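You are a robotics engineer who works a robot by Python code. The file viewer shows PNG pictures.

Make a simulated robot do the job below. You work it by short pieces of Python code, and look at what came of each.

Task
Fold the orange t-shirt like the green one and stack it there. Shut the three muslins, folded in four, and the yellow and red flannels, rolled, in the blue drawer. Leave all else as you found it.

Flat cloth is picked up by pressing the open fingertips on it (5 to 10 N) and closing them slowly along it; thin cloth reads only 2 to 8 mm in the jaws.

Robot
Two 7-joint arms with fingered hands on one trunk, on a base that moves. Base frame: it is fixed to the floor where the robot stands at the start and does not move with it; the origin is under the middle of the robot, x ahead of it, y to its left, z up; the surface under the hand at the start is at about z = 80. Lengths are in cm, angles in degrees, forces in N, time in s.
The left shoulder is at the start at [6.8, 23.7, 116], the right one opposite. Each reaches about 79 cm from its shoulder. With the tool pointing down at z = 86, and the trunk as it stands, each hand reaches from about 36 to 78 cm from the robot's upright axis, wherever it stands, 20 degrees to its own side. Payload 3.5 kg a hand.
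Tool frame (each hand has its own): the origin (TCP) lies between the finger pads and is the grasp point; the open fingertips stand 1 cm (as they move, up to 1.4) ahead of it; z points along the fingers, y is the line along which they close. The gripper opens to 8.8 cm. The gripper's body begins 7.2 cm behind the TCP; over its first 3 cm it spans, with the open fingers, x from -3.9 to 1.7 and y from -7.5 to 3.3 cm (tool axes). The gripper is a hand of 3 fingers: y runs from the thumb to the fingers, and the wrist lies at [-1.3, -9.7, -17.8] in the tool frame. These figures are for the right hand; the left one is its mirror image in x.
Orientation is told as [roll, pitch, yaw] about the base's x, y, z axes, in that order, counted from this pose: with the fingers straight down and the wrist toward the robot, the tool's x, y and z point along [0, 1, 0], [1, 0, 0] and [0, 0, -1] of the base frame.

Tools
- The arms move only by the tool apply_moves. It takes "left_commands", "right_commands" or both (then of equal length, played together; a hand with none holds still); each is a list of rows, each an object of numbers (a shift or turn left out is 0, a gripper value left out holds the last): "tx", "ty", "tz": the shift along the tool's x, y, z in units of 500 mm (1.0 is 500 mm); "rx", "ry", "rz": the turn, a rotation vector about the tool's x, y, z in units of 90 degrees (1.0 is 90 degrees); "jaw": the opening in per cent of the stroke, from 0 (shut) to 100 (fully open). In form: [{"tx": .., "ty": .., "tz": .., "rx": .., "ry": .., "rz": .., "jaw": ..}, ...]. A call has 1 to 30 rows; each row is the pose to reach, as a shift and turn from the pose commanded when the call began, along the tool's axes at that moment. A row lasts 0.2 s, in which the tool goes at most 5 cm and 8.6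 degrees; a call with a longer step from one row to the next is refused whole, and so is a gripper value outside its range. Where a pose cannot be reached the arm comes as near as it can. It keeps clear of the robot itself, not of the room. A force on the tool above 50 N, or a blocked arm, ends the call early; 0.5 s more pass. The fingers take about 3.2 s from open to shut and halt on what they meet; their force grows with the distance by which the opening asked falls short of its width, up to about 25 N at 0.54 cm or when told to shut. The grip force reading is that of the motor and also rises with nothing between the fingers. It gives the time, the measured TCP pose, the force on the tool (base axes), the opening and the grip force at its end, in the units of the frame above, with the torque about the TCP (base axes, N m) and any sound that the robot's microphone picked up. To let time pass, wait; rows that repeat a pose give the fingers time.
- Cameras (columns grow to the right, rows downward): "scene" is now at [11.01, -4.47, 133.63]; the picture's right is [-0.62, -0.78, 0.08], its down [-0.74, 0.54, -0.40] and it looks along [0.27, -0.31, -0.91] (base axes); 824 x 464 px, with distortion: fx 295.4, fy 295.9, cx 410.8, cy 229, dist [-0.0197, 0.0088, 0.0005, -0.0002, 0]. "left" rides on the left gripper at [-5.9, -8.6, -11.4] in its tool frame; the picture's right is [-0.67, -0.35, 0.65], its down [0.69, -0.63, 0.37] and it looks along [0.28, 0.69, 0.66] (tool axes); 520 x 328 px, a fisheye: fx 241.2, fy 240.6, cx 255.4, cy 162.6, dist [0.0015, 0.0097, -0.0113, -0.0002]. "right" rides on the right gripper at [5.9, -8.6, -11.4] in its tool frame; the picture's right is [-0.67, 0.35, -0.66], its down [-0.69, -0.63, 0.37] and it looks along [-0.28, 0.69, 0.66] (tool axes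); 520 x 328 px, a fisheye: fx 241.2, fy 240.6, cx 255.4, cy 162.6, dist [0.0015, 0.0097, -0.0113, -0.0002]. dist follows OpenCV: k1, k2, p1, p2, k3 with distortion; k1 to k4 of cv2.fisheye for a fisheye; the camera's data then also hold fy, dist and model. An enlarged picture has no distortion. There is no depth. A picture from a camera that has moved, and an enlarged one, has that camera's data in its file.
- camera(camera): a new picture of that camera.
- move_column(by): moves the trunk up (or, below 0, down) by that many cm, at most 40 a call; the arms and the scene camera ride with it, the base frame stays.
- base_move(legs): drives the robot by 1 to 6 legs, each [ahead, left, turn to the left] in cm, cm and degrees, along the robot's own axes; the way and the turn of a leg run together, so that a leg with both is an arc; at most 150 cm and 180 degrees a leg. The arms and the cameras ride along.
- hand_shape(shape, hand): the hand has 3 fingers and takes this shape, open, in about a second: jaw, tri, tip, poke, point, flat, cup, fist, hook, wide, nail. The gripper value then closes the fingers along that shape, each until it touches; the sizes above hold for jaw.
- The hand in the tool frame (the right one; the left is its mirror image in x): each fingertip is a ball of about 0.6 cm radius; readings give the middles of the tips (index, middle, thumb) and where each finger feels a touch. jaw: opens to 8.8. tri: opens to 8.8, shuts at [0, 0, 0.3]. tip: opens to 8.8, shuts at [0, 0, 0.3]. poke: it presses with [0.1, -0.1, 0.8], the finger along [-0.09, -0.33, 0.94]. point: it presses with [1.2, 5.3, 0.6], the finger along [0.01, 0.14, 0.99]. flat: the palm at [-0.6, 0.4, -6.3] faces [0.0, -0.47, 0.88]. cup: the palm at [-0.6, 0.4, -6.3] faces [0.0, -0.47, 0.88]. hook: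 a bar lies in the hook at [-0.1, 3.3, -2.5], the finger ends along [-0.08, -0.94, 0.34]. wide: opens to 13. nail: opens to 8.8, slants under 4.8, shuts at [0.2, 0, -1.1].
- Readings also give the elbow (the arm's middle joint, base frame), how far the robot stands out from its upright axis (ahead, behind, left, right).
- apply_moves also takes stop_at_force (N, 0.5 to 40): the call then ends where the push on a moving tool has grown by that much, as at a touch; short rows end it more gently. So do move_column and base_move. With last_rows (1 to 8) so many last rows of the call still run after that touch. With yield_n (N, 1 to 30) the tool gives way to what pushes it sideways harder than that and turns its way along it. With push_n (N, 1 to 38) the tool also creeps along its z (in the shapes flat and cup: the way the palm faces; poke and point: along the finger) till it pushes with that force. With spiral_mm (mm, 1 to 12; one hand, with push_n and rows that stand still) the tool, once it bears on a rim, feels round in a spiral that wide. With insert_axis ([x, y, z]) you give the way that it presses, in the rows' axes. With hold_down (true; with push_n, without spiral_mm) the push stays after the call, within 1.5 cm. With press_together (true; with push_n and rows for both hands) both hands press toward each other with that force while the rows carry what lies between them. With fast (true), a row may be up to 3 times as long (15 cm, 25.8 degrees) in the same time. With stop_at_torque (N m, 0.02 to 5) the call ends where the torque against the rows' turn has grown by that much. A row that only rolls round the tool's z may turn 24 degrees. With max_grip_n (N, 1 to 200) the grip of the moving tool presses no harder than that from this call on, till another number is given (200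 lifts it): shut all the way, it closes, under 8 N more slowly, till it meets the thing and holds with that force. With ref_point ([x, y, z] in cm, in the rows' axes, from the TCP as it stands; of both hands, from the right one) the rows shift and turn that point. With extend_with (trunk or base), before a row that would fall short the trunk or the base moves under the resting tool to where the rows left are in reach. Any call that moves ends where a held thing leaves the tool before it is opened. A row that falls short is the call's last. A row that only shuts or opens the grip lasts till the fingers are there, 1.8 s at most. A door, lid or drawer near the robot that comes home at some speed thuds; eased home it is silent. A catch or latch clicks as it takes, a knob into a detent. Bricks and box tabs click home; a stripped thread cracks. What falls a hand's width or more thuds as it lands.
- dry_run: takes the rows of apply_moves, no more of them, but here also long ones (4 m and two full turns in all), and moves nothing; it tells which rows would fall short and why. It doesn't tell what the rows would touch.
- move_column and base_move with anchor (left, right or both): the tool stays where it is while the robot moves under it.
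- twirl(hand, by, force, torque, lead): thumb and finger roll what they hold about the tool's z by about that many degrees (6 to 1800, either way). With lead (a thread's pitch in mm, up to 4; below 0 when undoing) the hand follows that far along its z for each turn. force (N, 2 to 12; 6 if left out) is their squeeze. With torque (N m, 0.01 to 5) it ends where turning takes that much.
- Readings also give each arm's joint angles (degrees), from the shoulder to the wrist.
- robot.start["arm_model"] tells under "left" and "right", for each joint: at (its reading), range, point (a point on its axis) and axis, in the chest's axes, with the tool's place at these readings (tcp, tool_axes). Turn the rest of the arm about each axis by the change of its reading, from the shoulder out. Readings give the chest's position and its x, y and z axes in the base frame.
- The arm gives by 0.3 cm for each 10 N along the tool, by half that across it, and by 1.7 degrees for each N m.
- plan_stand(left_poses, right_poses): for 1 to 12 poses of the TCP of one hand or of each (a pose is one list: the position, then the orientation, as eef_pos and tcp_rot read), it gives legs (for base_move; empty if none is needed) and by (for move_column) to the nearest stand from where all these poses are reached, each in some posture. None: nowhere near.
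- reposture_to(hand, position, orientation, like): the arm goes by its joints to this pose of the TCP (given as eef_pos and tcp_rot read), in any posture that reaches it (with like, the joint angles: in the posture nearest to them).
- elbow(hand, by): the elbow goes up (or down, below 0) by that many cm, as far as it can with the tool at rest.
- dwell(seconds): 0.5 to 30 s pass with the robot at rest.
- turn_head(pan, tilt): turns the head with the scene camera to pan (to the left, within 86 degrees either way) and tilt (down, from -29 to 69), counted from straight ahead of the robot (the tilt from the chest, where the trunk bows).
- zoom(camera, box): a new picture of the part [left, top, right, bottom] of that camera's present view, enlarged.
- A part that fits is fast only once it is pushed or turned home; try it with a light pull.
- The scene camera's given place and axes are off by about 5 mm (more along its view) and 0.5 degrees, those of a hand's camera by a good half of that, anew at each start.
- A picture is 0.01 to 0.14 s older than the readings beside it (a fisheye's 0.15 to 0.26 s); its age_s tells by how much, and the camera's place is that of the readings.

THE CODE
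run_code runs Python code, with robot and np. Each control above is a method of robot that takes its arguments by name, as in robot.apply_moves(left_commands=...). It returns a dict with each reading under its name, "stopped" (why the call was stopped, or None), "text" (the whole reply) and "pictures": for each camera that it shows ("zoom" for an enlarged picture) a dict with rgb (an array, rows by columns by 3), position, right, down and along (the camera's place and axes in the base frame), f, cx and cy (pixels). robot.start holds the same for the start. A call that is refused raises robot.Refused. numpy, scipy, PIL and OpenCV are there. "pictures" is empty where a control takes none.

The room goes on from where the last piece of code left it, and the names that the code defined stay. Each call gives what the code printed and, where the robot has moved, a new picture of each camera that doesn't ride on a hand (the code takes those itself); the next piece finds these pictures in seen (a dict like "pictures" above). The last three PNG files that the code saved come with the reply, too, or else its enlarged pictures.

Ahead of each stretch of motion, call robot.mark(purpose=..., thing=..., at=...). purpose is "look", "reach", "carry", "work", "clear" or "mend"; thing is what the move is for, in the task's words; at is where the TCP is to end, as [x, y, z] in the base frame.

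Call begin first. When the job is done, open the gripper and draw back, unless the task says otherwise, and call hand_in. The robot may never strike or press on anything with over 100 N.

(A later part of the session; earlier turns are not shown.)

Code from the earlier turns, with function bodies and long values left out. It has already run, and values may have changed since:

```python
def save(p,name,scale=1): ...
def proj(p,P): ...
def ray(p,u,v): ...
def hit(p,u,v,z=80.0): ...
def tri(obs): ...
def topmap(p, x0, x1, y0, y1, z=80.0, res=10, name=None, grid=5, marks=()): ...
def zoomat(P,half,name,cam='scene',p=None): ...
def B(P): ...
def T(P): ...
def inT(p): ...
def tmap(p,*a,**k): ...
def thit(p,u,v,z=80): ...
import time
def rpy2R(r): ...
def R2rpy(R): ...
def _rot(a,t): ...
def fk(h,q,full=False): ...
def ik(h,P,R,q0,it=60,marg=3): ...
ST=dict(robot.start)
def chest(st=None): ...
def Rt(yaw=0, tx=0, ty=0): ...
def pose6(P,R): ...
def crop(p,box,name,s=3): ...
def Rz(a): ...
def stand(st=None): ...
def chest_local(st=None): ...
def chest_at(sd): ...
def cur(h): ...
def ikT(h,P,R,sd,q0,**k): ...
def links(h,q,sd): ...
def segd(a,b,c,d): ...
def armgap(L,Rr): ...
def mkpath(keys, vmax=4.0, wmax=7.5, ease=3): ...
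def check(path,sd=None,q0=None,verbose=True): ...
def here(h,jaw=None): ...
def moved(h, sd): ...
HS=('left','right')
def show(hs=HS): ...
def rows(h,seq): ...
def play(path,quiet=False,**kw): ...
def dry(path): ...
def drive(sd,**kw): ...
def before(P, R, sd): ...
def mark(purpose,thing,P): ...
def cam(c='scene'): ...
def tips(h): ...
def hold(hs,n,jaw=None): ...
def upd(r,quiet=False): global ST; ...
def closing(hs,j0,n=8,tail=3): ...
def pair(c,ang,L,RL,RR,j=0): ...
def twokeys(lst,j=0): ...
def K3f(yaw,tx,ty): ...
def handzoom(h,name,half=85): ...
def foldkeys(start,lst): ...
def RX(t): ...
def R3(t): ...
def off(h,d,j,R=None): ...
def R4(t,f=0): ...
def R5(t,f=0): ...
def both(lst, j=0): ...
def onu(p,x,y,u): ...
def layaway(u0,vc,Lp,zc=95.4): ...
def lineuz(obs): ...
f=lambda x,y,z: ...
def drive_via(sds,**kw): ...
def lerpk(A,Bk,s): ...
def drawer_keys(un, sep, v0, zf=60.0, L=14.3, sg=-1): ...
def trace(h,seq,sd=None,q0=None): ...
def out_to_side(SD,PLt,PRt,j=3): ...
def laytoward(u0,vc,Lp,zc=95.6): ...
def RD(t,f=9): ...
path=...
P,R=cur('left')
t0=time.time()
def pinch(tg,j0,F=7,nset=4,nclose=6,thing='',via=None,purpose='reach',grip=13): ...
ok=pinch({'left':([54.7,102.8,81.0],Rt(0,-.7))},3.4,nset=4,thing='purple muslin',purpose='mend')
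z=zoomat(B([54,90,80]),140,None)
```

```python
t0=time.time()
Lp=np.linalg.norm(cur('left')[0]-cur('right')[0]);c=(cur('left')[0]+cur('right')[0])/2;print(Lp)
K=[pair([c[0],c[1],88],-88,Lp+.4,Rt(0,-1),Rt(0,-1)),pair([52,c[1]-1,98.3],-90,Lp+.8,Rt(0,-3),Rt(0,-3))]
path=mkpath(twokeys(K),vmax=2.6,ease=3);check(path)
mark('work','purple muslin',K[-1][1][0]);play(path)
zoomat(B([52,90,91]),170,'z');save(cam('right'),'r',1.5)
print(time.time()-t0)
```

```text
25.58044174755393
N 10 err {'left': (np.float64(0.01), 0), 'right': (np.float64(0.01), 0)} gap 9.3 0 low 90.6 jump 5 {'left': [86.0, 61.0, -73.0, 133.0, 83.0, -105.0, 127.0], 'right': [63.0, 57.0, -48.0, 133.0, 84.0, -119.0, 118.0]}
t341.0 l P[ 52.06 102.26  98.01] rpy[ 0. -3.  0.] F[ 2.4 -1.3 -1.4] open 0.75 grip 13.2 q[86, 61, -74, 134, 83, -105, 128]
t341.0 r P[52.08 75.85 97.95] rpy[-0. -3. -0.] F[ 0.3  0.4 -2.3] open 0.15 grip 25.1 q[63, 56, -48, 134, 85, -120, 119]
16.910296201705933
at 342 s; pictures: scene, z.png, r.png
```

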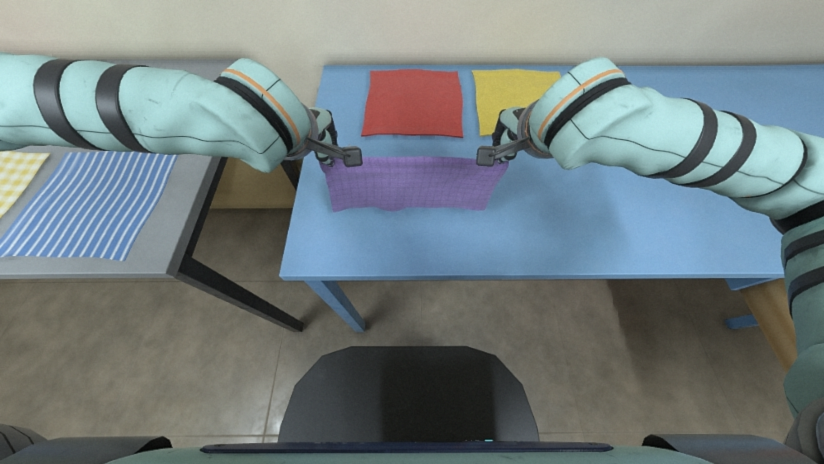

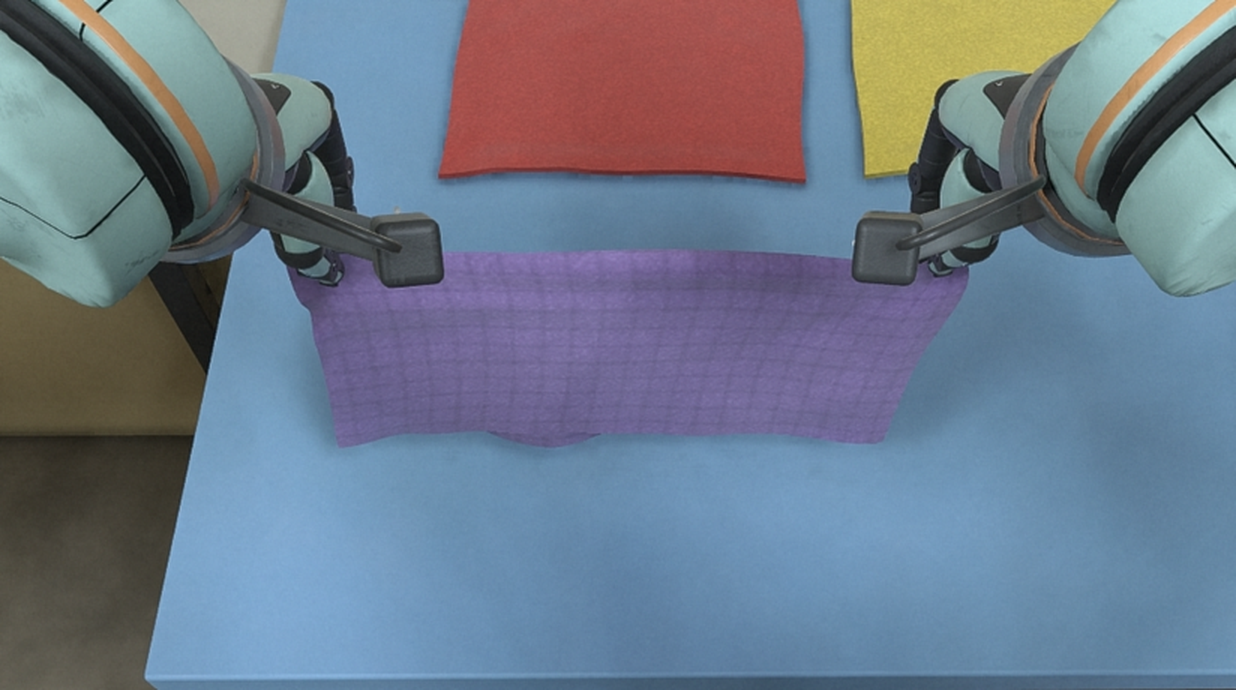

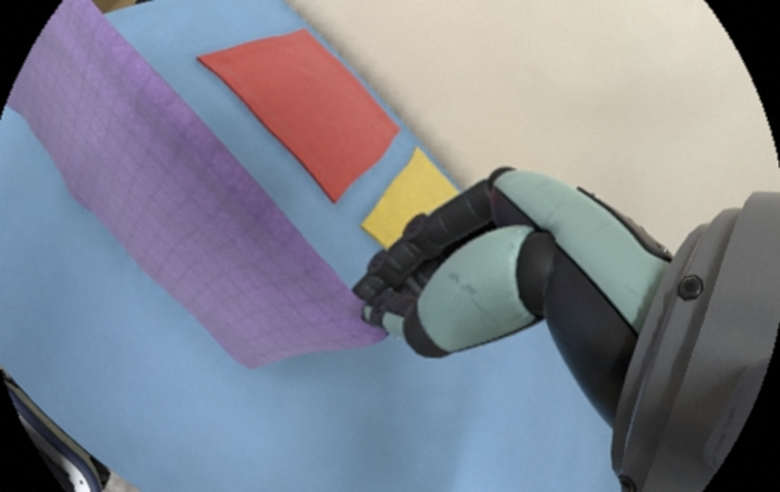

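```python
t0=time.time()
Lp=np.linalg.norm(cur('left')[0]-cur('right')[0]);c=(cur('left')[0]+cur('right')[0])/2
K=[pair([u,c[1],z],-90,Lp,Rt(0,t),Rt(0,t)) for u,z,t in [(53,95,0),(55.2,92.6,3),(60.8,87,9),(65.4,82.8,14),(66.9,81.6,16)]]
path=mkpath(twokeys(K),vmax=1.8,wmax=5,ease=2)
for h in HS:
    P,R,_=path[h][-1];path[h]+=[(P+[0,0,-.1],R,2.2),(P+[.5,0,1.5],R,2.4),(P+[.6,0,4],R,2.6)]
q,e,g=check(path)
mark('work','purple muslin',K[-1][1][0])
play(path)
z=zoomat(B([60,89,81]),120,'z');tmap(z,46,76,68,110,z=80.3,res=24,name='m1',grid=2)
print(time.time()-t0)
```

```text
N 17 err {'left': (np.float64(0.01), 12), 'right': (np.float64(0.01), 12)} gap 9.9 0 low 92.5 jump 7 {'left': [78.0, 38.0, -72.0, 73.0, 87.0, -81.0, 78.0], 'right': [66.0, 34.0, -49.0, 73.0, 78.0, -94.0, 72.0]}
t345.9 l P[ 67.62 102.26  85.68] rpy[-0. 16. -0.] F[ 1.5 -0.6 -2.1] open 2.5 grip 0.1 q[78, 39, -71, 74, 86, -82, 78]
t345.9 r P[67.53 75.84 85.65] rpy[ 0. 16.  0.] F[-0.6 -0.7 -1.5] open 2.5 grip 0.0 q[66, 35, -49, 74, 78, -94, 73]
20.287421703338623
at 346 s; pictures: scene, z.png, m1.png
```

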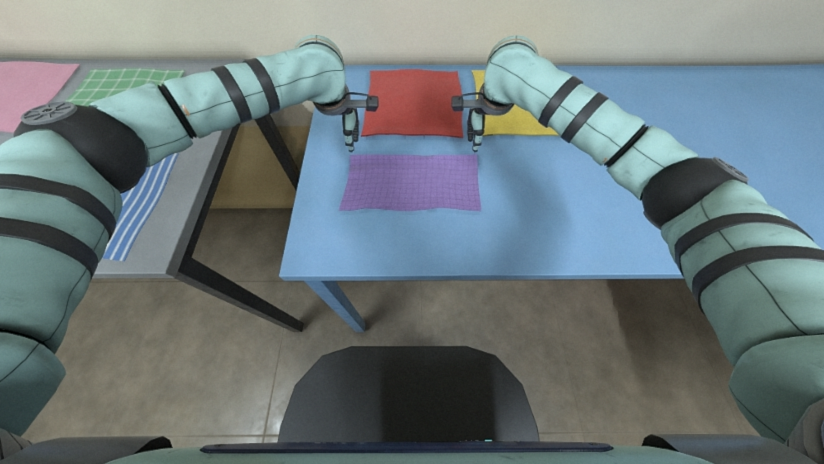

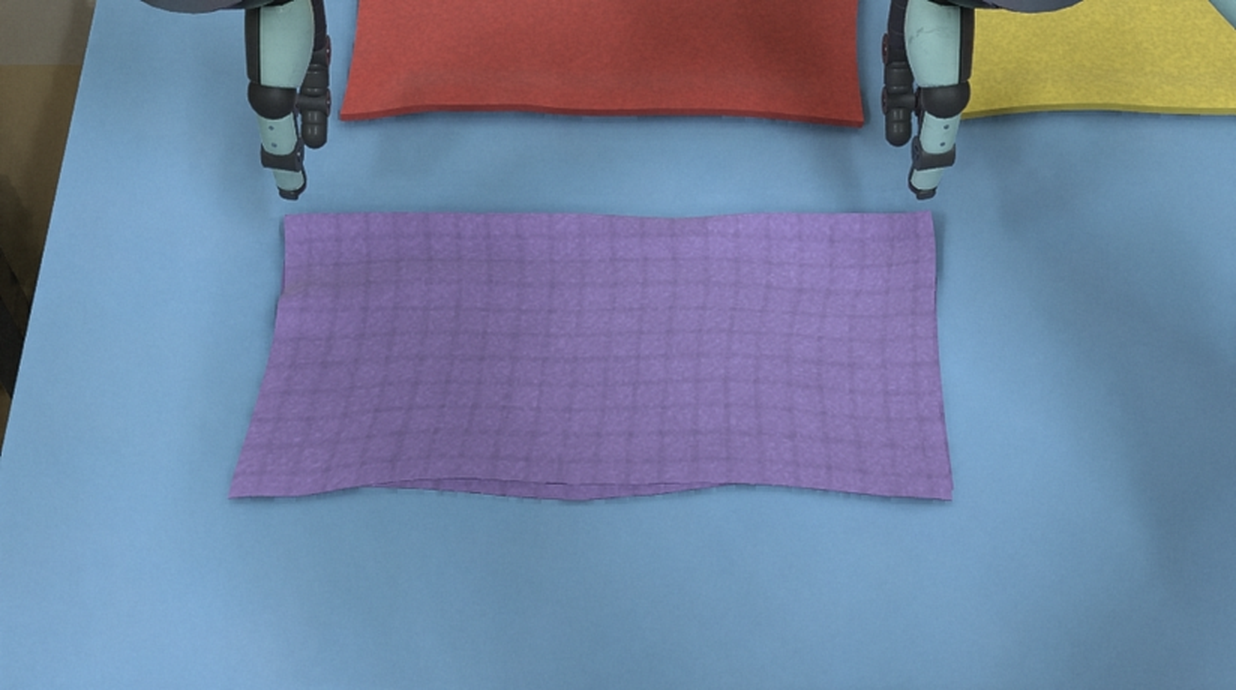

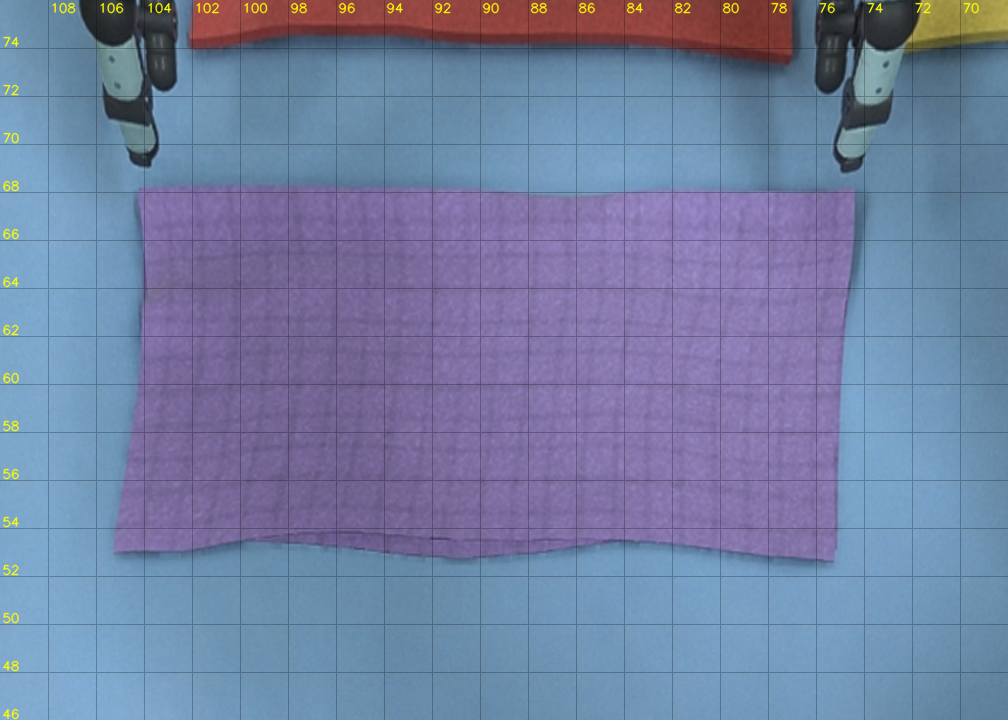

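```python
t0=time.time()
RL4=Rt(-90,0,7);RR4=Rt(89,0,-6)
keys={'left':[here('left',2.6),([67.5,97,87],Rt(-40,7,3),3),([66.8,89.1,84],RL4,3)],
      'right':[here('right',2.6),([60,80.5,87],Rt(40,7,-3),3),([55.9,89.5,84],RR4,3)]}
path=mkpath(keys,vmax=3.5,ease=2);q,e,g=check(path)
d=robot.dry_run(**{h+'_commands':rows(h,path[h]) for h in HS})['text'];print(d.splitlines()[0])
if 'every row' in d and e<.5 and q['right'][5]<-20:
    mark('reach','purple muslin',[55.9,89.5,84]);play(path)
    ok=pinch({'left':([66.8,89.1,81.05],RL4),'right':([55.9,89.5,81.05],RR4)},3.0,nset=5,thing='purple muslin');print(ok)
    handzoom('left','l',110);handzoom('right','r',110)
    z=zoomat(B([60,89,81]),120,None);tmap(z,46,76,68,110,z=80.3,res=24,name='m1',grid=2)
print(time.time()-t0)
```

```text
N 14 err {'left': (np.float64(0.02), 11), 'right': (np.float64(0.01), 12)} gap 3.0 13 low 92.3 jump 11 {'left': [73.0, 21.0, -57.0, 52.0, 110.0, -68.0, -41.0], 'right': [57.0, 32.0, -51.0, 91.0, 94.0, -74.0, -16.0]}
every row is in reach
t349.7 l P[66.79 89.14 84.09] rpy[  7.   0. -90.] F[ 1.   0.4 -1.2] open 2.92 grip 0.0 q[72, 22, -56, 54, 109, -69, -40]
t349.7 r P[55.9  89.48 84.  ] rpy[-6.  0. 89.] F[0.7 0.4 0.7] open 2.92 grip 0.2 q[57, 32, -51, 91, 94, -74, -15]
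t354.6 l P[66.73 89.04 80.97] rpy[  7.  -0. -90.] F[-1.8  1.1  7.9] open 0.82 grip 13.0 q[70, 18, -54, 48, 108, -67, -46]
t354.6 r P[55.92 89.6  80.93] rpy[-6. -0. 89.] F[2.6 1.3 8.6] open 1.05 grip 12.9 q[54, 30, -52, 88, 91, -71, -20]
left [[-0.29, 0.85, 0.22], [0.92, 0.77, 0.2], [-0.02, -0.46, 0.02]]
right [[0.5, 0.79, 0.06], [-0.87, 0.79, 0.27], [0.1, -0.34, 0.07]]
True
30.024946212768555
at 355 s; pictures: scene, l.png, r.png, m1.png
```

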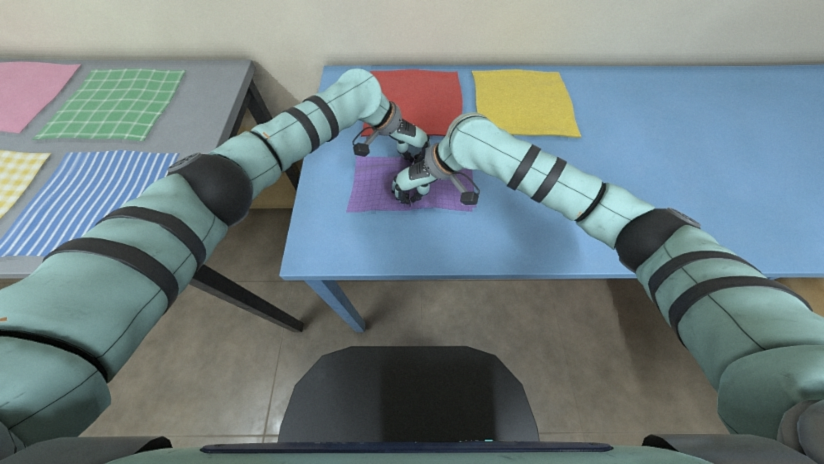

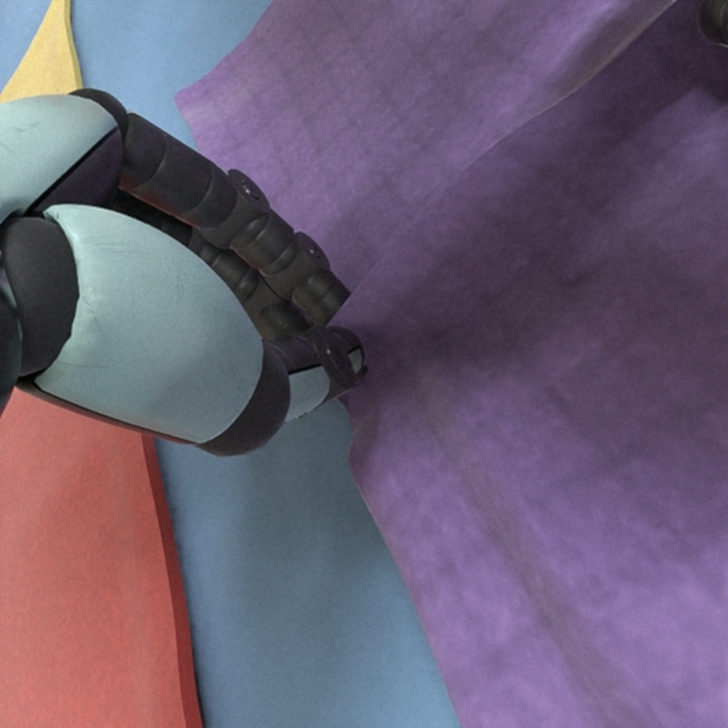

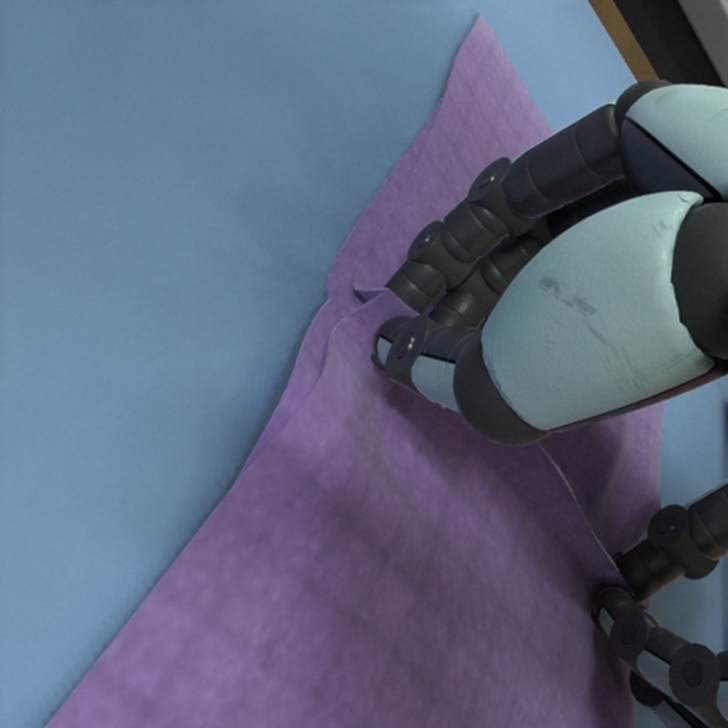

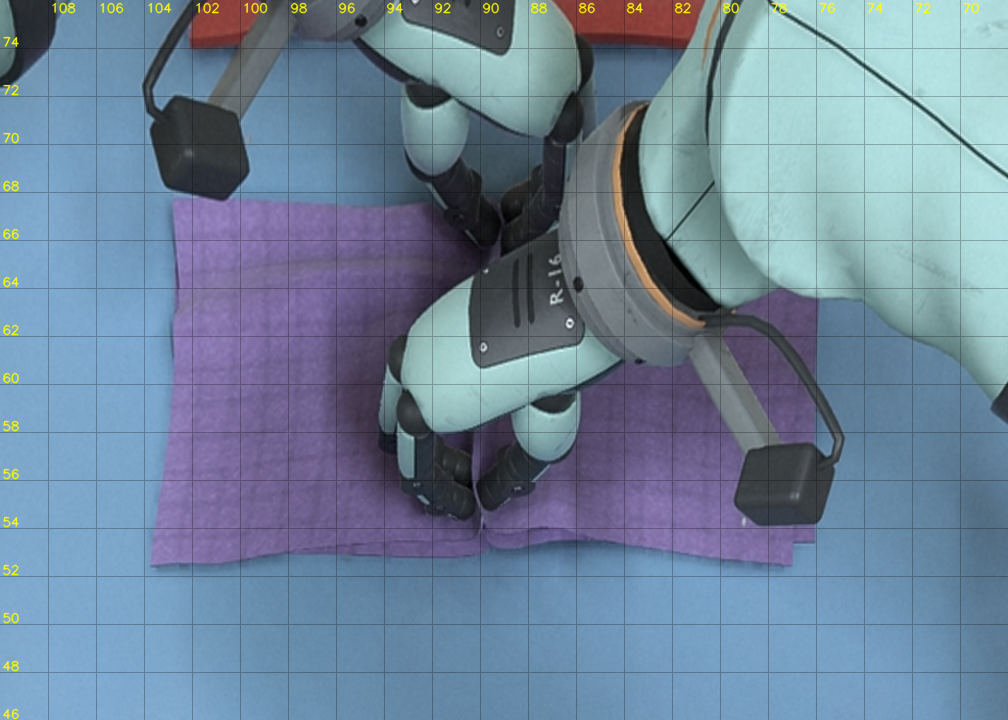

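```python
t0=time.time()
k=both([(-.5,0.1,87,{'left':RL4,'right':RR4})])
k['left'][1][0][1]+=0.3
path=mkpath(k,vmax=2.2,ease=2)
mark('work','purple muslin',path['right'][-1][0])
play(path)
handzoom('right','r',120);zoomat(B([58,90,84]),100,'z')
print(time.time()-t0)
```

```text
t355.9 l P[66.24 89.47 86.79] rpy[  7.  -0. -90.] F[ 0.9  0.5 -4.9] open 0.7 grip 13.1 q[73, 25, -54, 60, 109, -72, -34]
t355.9 r P[55.51 89.61 86.63] rpy[-6.  0. 89.] F[-0.1 -1.4 -2.4] open 0.68 grip 13.1 q[59, 34, -51, 95, 95, -76, -10]
12.749735832214355
at 356 s; pictures: scene, r.png, z.png
```

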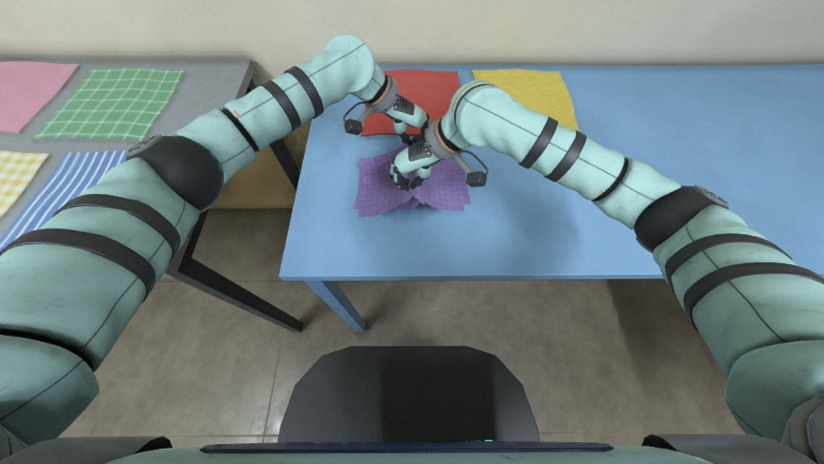

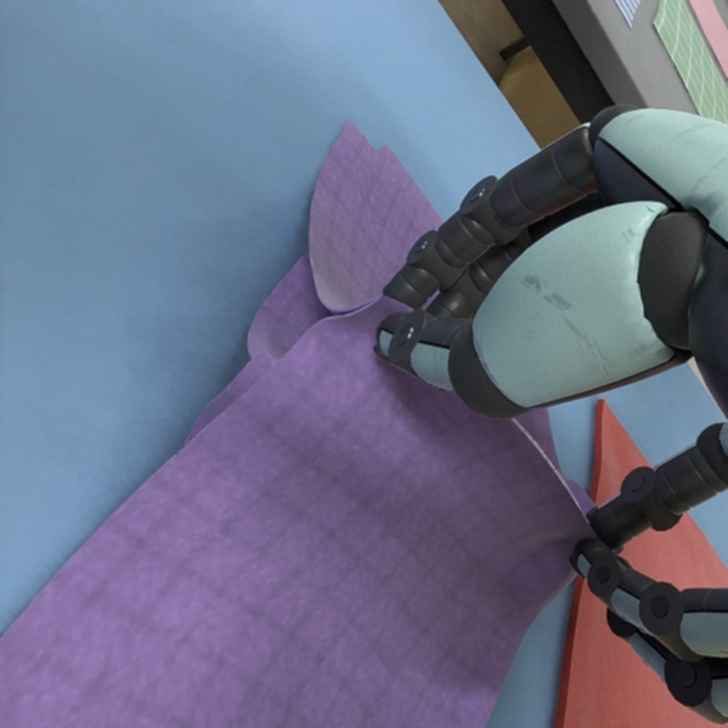

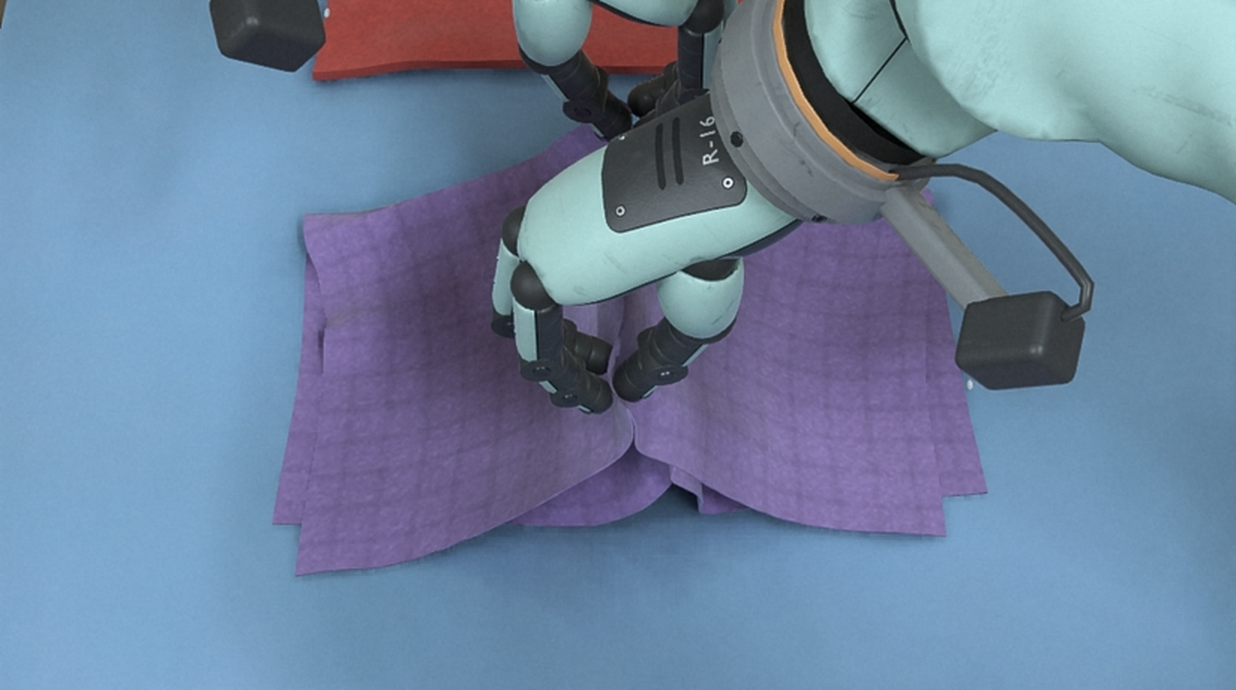

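```python
show()
p=cam('scene'); save(p,'sc.png',1.5)
handzoom('right','hr.png',30)
```

```text
t355.9 l P[66.24 89.47 86.79] rpy[  7.  -0. -90.] F[ 0.9  0.5 -4.9] open 0.7 grip 13.1 q[73, 25, -54, 60, 109, -72, -34]
t355.9 r P[55.51 89.61 86.63] rpy[-6.  0. 89.] F[-0.1 -1.4 -2.4] open 0.68 grip 13.1 q[59, 34, -51, 95, 95, -76, -10]
at 356 s; pictures: sc.png.png, hr.png.png
```

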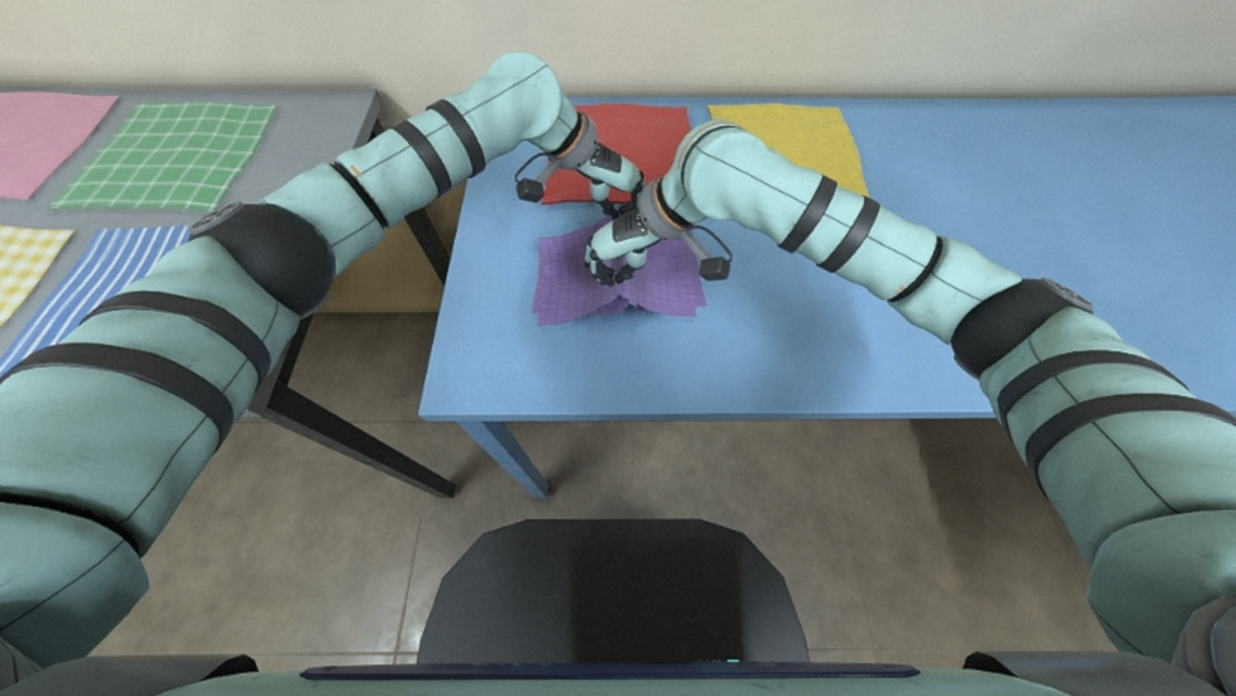

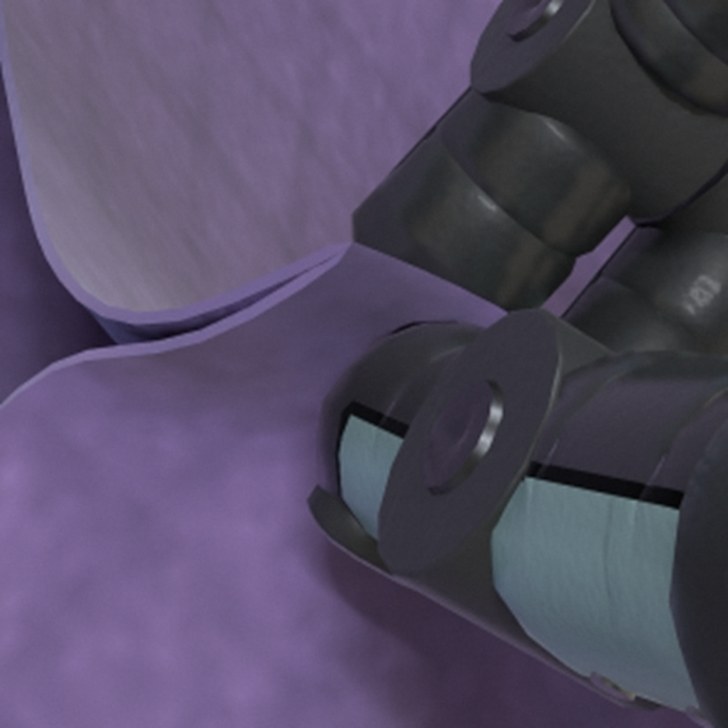

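```python
z=zoomat(B([58,89.5,83]),80,'z1')
save(cam('right'),'hr',2)
save(cam('left'),'hl',2)
print(ST.keys())
```

```text
dict_keys(['stopped', 'text', 't', 'left_eef_pos', 'left_tcp_rot', 'left_contact_force', 'left_wrist_torque', 'left_opening', 'left_grip_force', 'left_shape', 'left_fingertips', 'left_joint angles', 'left_elbow', 'right_eef_pos', 'right_tcp_rot', 'right_contact_force', 'right_wrist_torque', 'right_opening', 'right_grip_force', 'right_shape', 'right_fingertips', 'right_joint angles', 'right_elbow', 'trunk travel left (down, up)', 'robot x, y, heading', 'stands out', 'chest position', 'chest axes', 'head pan, tilt', 'pictures', 'arm_model', "left joints allow a turn about the tool's z of", "right joints allow a turn about the tool's z of", 'stopped in row 6 (right hand)', 'stopped in row 3 (left hand)', 'right hand out of reach, approached as far as the arm can', 'stopped in row 12 (left hand)'])
at 356 s; pictures: z1.png, hr.png, hl.png
```

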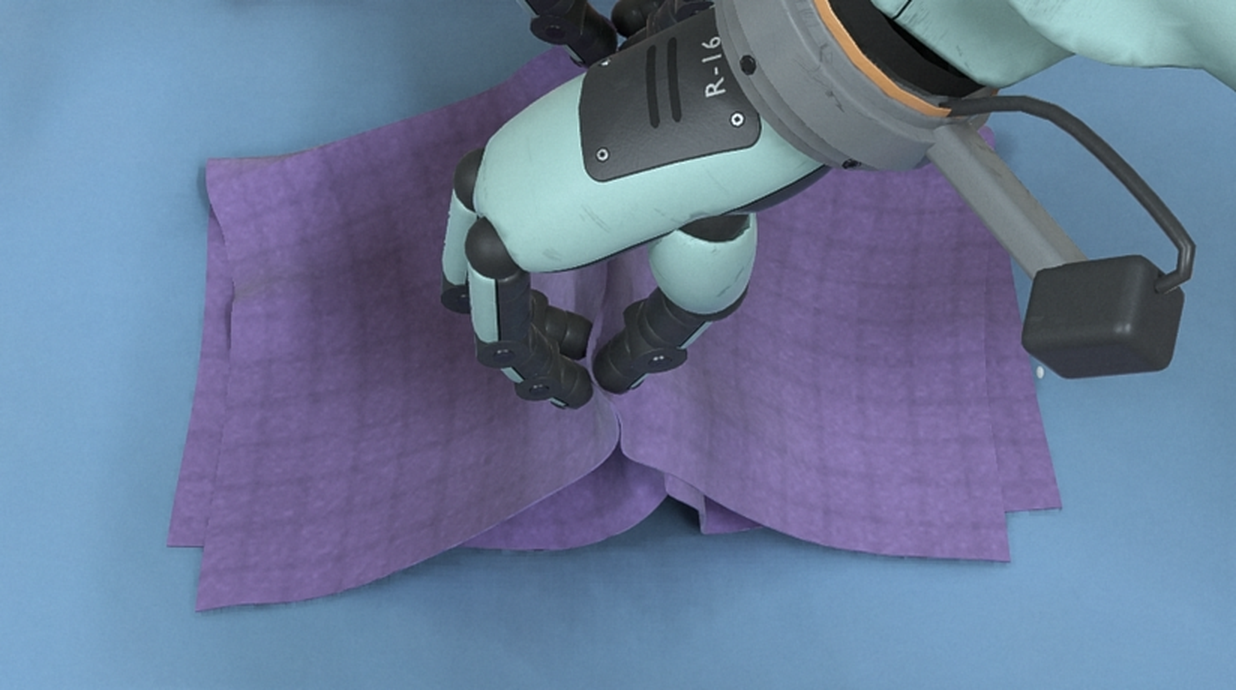

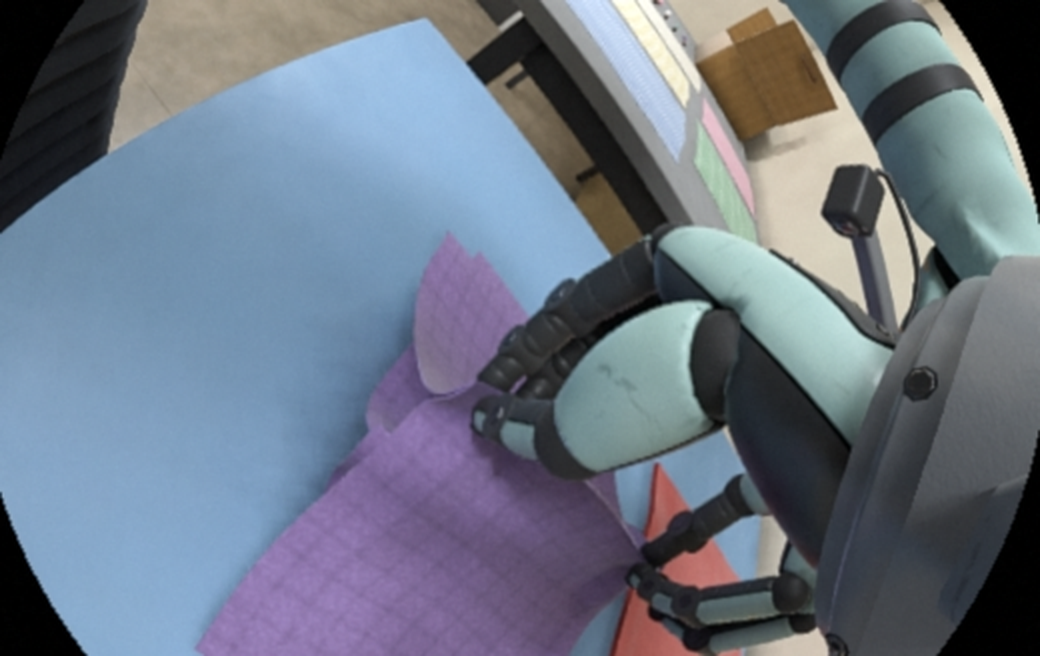

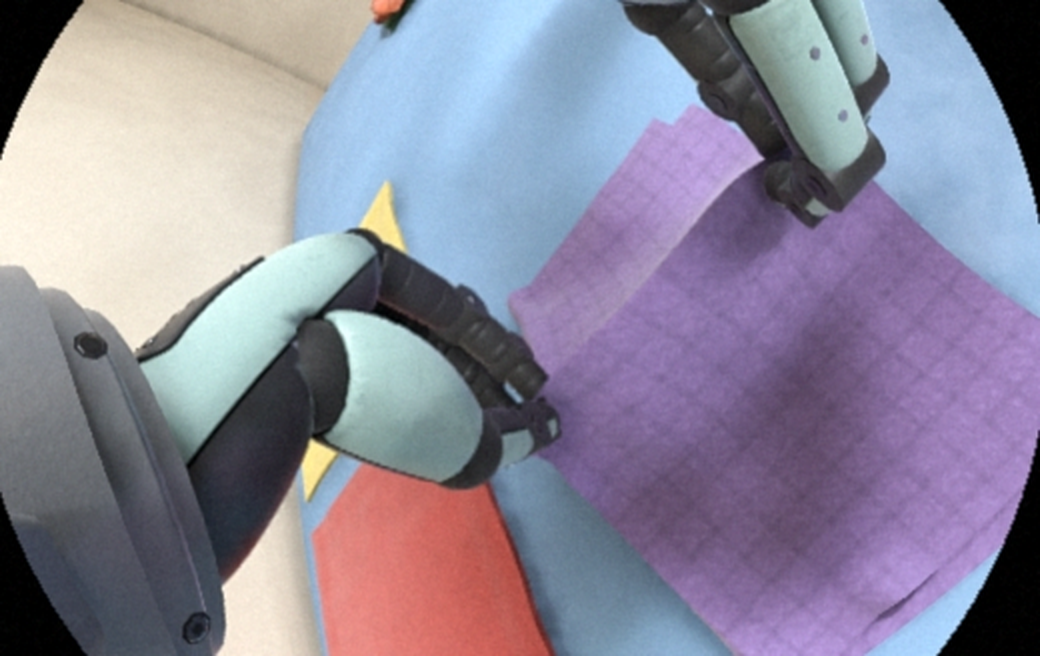

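```python
pr=cam('right')
zz=robot.zoom(camera='right',box=[150,160,260,260])['pictures']['zoom'];save(zz,'hrz',1.5)
for n,(a,b) in dict(BL=(168,546),TL=(197,610),BR=(1060,510),TR=(1010,561),foot=(702,534),bil=(530,550),FL=(207,158)).items():
    print(n,np.round(thit(z,a/1.5,b/1.5,80.2),1))
for zz_ in (81,82,83,84): print(zz_,np.round(thit(z,668/1.5,495/1.5,zz_),1),np.round(thit(pr,385/2,432/2,zz_),1))
```

```text
BL [ 53.4 102.   80.2]
TL [ 51.3 101.1  80.2]
BR [54.3 77.2 80.2]
TR [52.7 78.7 80.2]
foot [53.6 87.2 80.2]
bil [53.1 92.  80.2]
FL [ 67.2 101.9  80.2]
81 [54.4 88.1 81. ] [55.1 89.4 81. ]
82 [53.8 88.2 82. ] [54.7 88.9 82. ]
83 [53.1 88.2 83. ] [54.3 88.4 83. ]
84 [52.5 88.3 84. ] [53.9 87.9 84. ]
at 356 s; pictures: hrz.png
```

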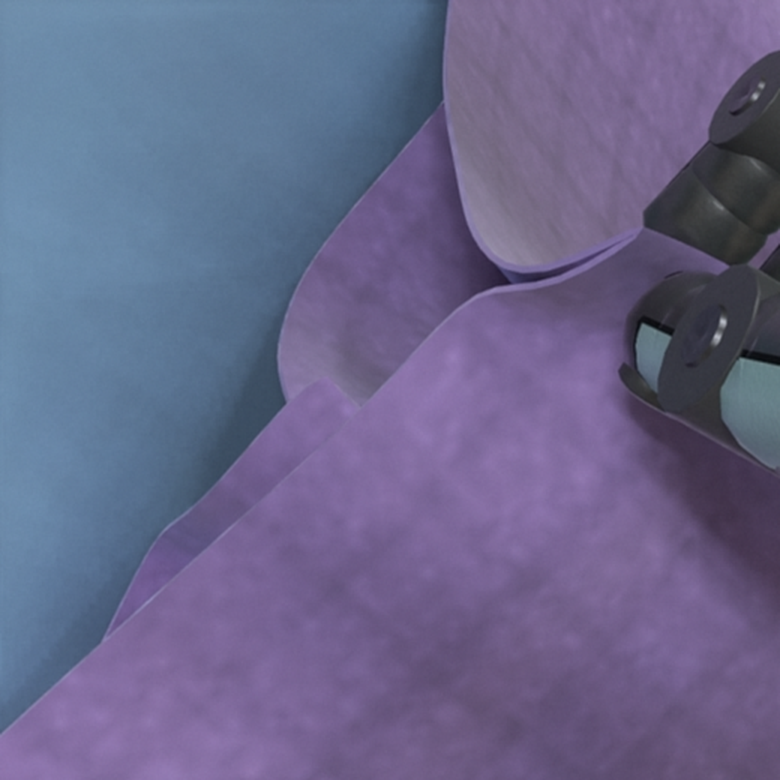

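```python
mark('mend','purple muslin',[56.2,89.0,81.9])
keys={'left':[here('left',0),(np.array([66.3,89.45,84.2]),Rt(-90,0,7),0),(np.array([66.5,89.4,82.6]),Rt(-90,0,7),0),(np.array([66.5,89.4,82.3]),Rt(-90,0,7),0)],
      'right':[here('right',0),(np.array([55.7,89.4,84.0]),Rt(89,0,-6),0),(np.array([56.0,89.2,82.4]),Rt(89,0,-6),0),(np.array([56.1,89.0,82.1]),Rt(89,0,-6),0)]}
path=mkpath(keys,vmax=1.6,ease=2)
P,R,_=path['right'][-1]
path['right'][-1]=(P,R,1.5)
path['right']+= [(P,R,3.0),(P,R,4.4)]
path['left']+=[path['left'][-1]]*2
check(path)
play(path)
z=zoomat(B([58,89.5,82]),80,'z1')
zz=robot.zoom(camera='right',box=[150,110,320,280])['pictures']['zoom'];save(zz,'hrz',1.5)
```

```text
N 6 err {'left': (np.float64(0.01), 2), 'right': (np.float64(0.02), 3)} gap 2.8 3 low 90.5 jump 3 {'left': [70.0, 20.0, -54.0, 51.0, 107.0, -68.0, -42.0], 'right': [55.0, 32.0, -51.0, 89.0, 93.0, -72.0, -19.0]}
t358.4 l P[66.58 89.41 82.23] rpy[  7.   0. -90.] F[0.5 0.4 0.9] open 0.7 grip 13.6 q[70, 20, -54, 52, 107, -69, -42]
t358.4 r P[56.08 89.   82.04] rpy[-6.  0. 89.] F[ 0.5 -1.1 -1.2] open 4.25 grip 0.1 q[55, 32, -52, 90, 92, -72, -18]
at 358 s; pictures: scene, z1.png, hrz.png
```

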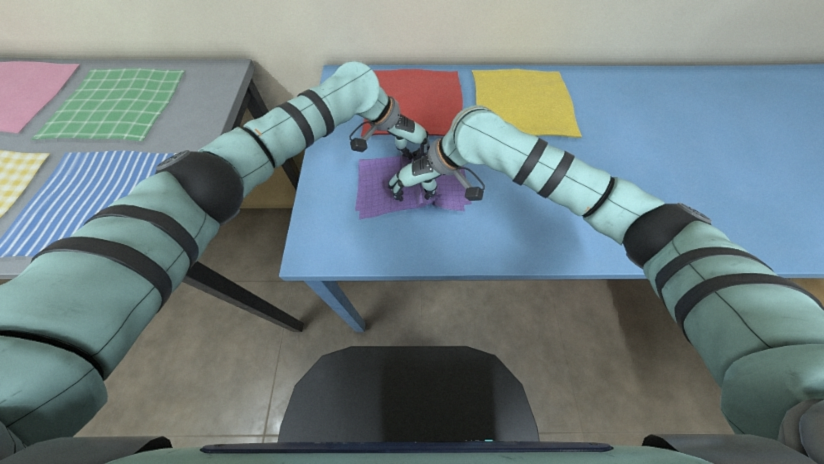

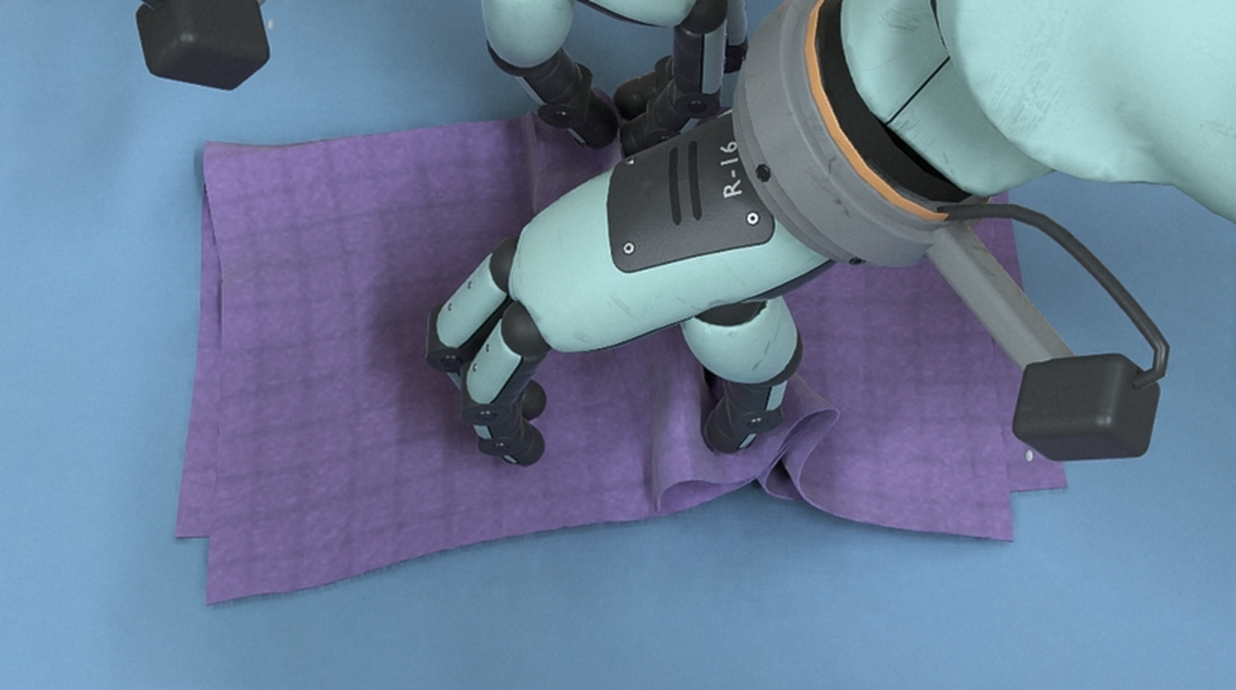

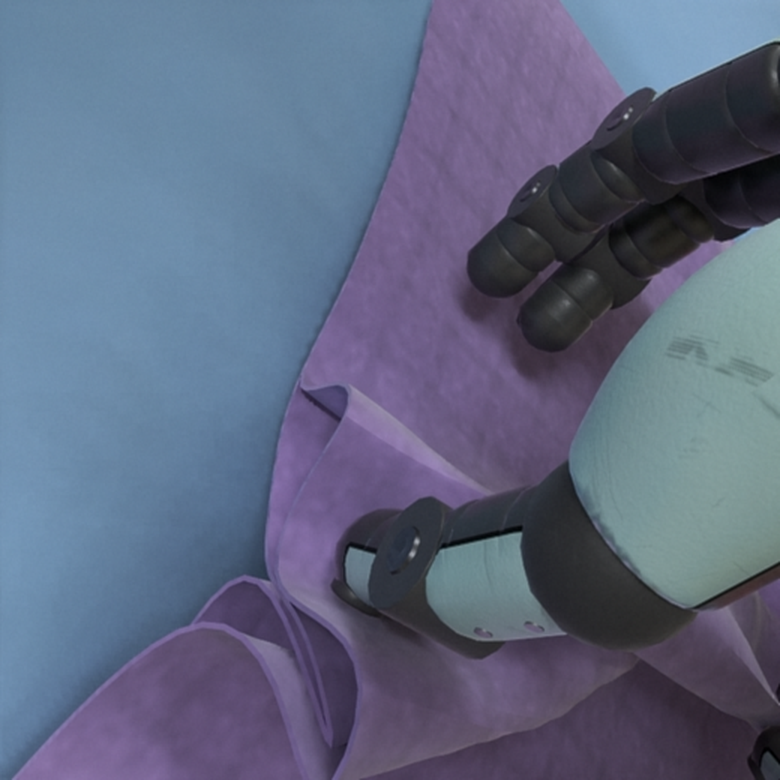

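```python
RLs=Rt(-82,0,4);RRs=Rt(84,0,-4)
mark('mend','purple muslin',[58,80.8,81.2])
L0=here('left',0);Q0=here('right',4.25)
keys={'left':[L0,(L0[0]+[0,0,0.3],L0[1],2.2),(np.array([65.8,90.8,85.0]),L0[1],2.2),(np.array([61.5,95.5,84.8]),RLs,1.6),(np.array([59.0,96.8,82.8]),RLs,1.4),(np.array([58.8,96.8,81.2]),RLs,1.4)],
      'right':[Q0,(Q0[0]+[0,0,1.2],Q0[1],4.0),(np.array([56.2,87.0,85.4]),Q0[1],3.2),(np.array([57.3,81.8,85.2]),RRs,1.8),(np.array([57.8,80.7,82.8]),RRs,1.4),(np.array([57.8,80.7,81.2]),RRs,1.4)]}
path=mkpath(keys,vmax=2.2,ease=2)
# give the left fingers time to open before it rises
path['left']=[(L0[0],L0[1],1.2),(L0[0],L0[1],2.2)]+[(P,R,max(j,2.2) if i<4 else j) for i,(P,R,j) in enumerate(path['left'])]
path['right']=[(Q0[0]+[0,0,.2],Q0[1],4.25),(Q0[0]+[0,0,.4],Q0[1],4.25)]+[(P+[0,0,.4*(i<2)],R,j) for i,(P,R,j) in enumerate(path['right'])]
q,e,g=check(path)
if e<.3 and g>1:
    play(path)
    z=zoomat(B([60,89.5,81]),85,'z1')
```

```text
N 11 err {'left': (np.float64(0.02), 10), 'right': (np.float64(0.02), 2)} gap 2.9 1 low 89.9 jump 7 {'left': [58.0, 40.0, -56.0, 86.0, 98.0, -63.0, -21.0], 'right': [51.0, 40.0, -47.0, 88.0, 100.0, -72.0, -25.0]}
t361.1 l P[58.66 96.81 81.23] rpy[  4.  -0. -82.] F[-0.   0.2  2.5] open 1.4 grip 0.0 q[58, 41, -57, 88, 98, -62, -20]
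t361.1 r P[57.84 80.78 81.18] rpy[-4. -0. 84.] F[ 0.5 -0.4 -1.3] open 1.35 grip 0.0 q[51, 40, -47, 89, 100, -72, -24]
at 361 s; pictures: scene, z1.png
```

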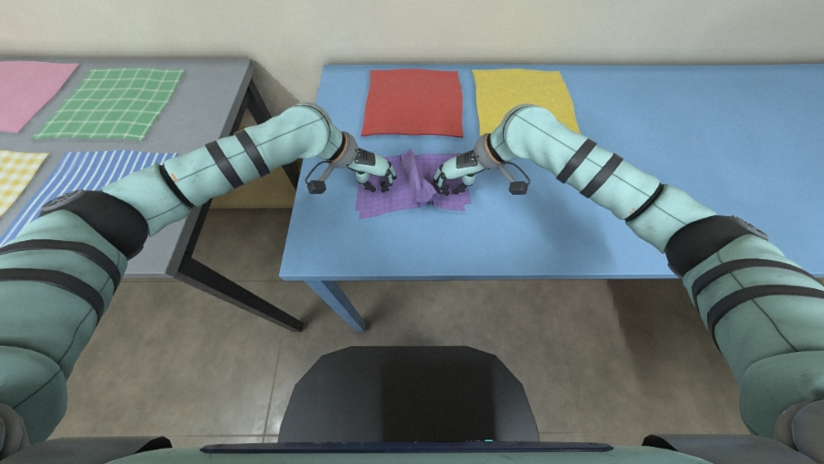

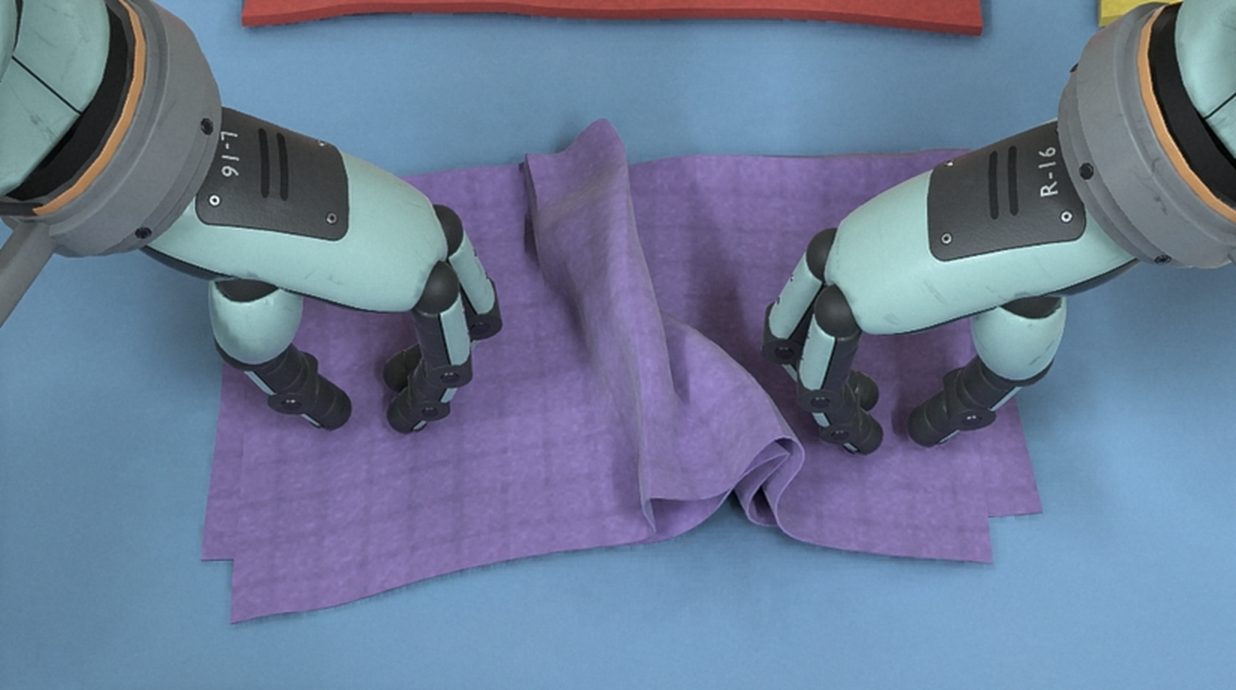

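```python
mark('mend','purple muslin',[58.4,76.6,81.0])
L0=here('left',1.4);Q0=here('right',1.4)
n=7
w=np.array([0,0,.12,.34,.6,.84,1.0,1.0])
path={'left':[(L0[0]+np.array([0.6,3.0,0])*a,Rz(-3*a)@L0[1],1.4) for a in w],'right':[(Q0[0]+np.array([0.6,-4.0,0])*a,Rz(3*a)@Q0[1],1.4) for a in w]}
play(path,push_n=4.5)
z=zoomat(B([60,89.5,81]),85,'z1')
```

```text
t363.2 l P[59.31 99.82 81.13] rpy[  4.  -0. -85.] F[ 1.6 -1.9  4.4] open 1.48 grip 0.1 q[56, 43, -55, 85, 105, -64, -29]
t363.2 r P[58.35 76.78 81.1 ] rpy[-4.  0. 87.] F[-0.4  2.2  4.2] open 1.43 grip 0.0 q[50, 44, -45, 86, 106, -74, -33]
at 363 s; pictures: scene, z1.png
```

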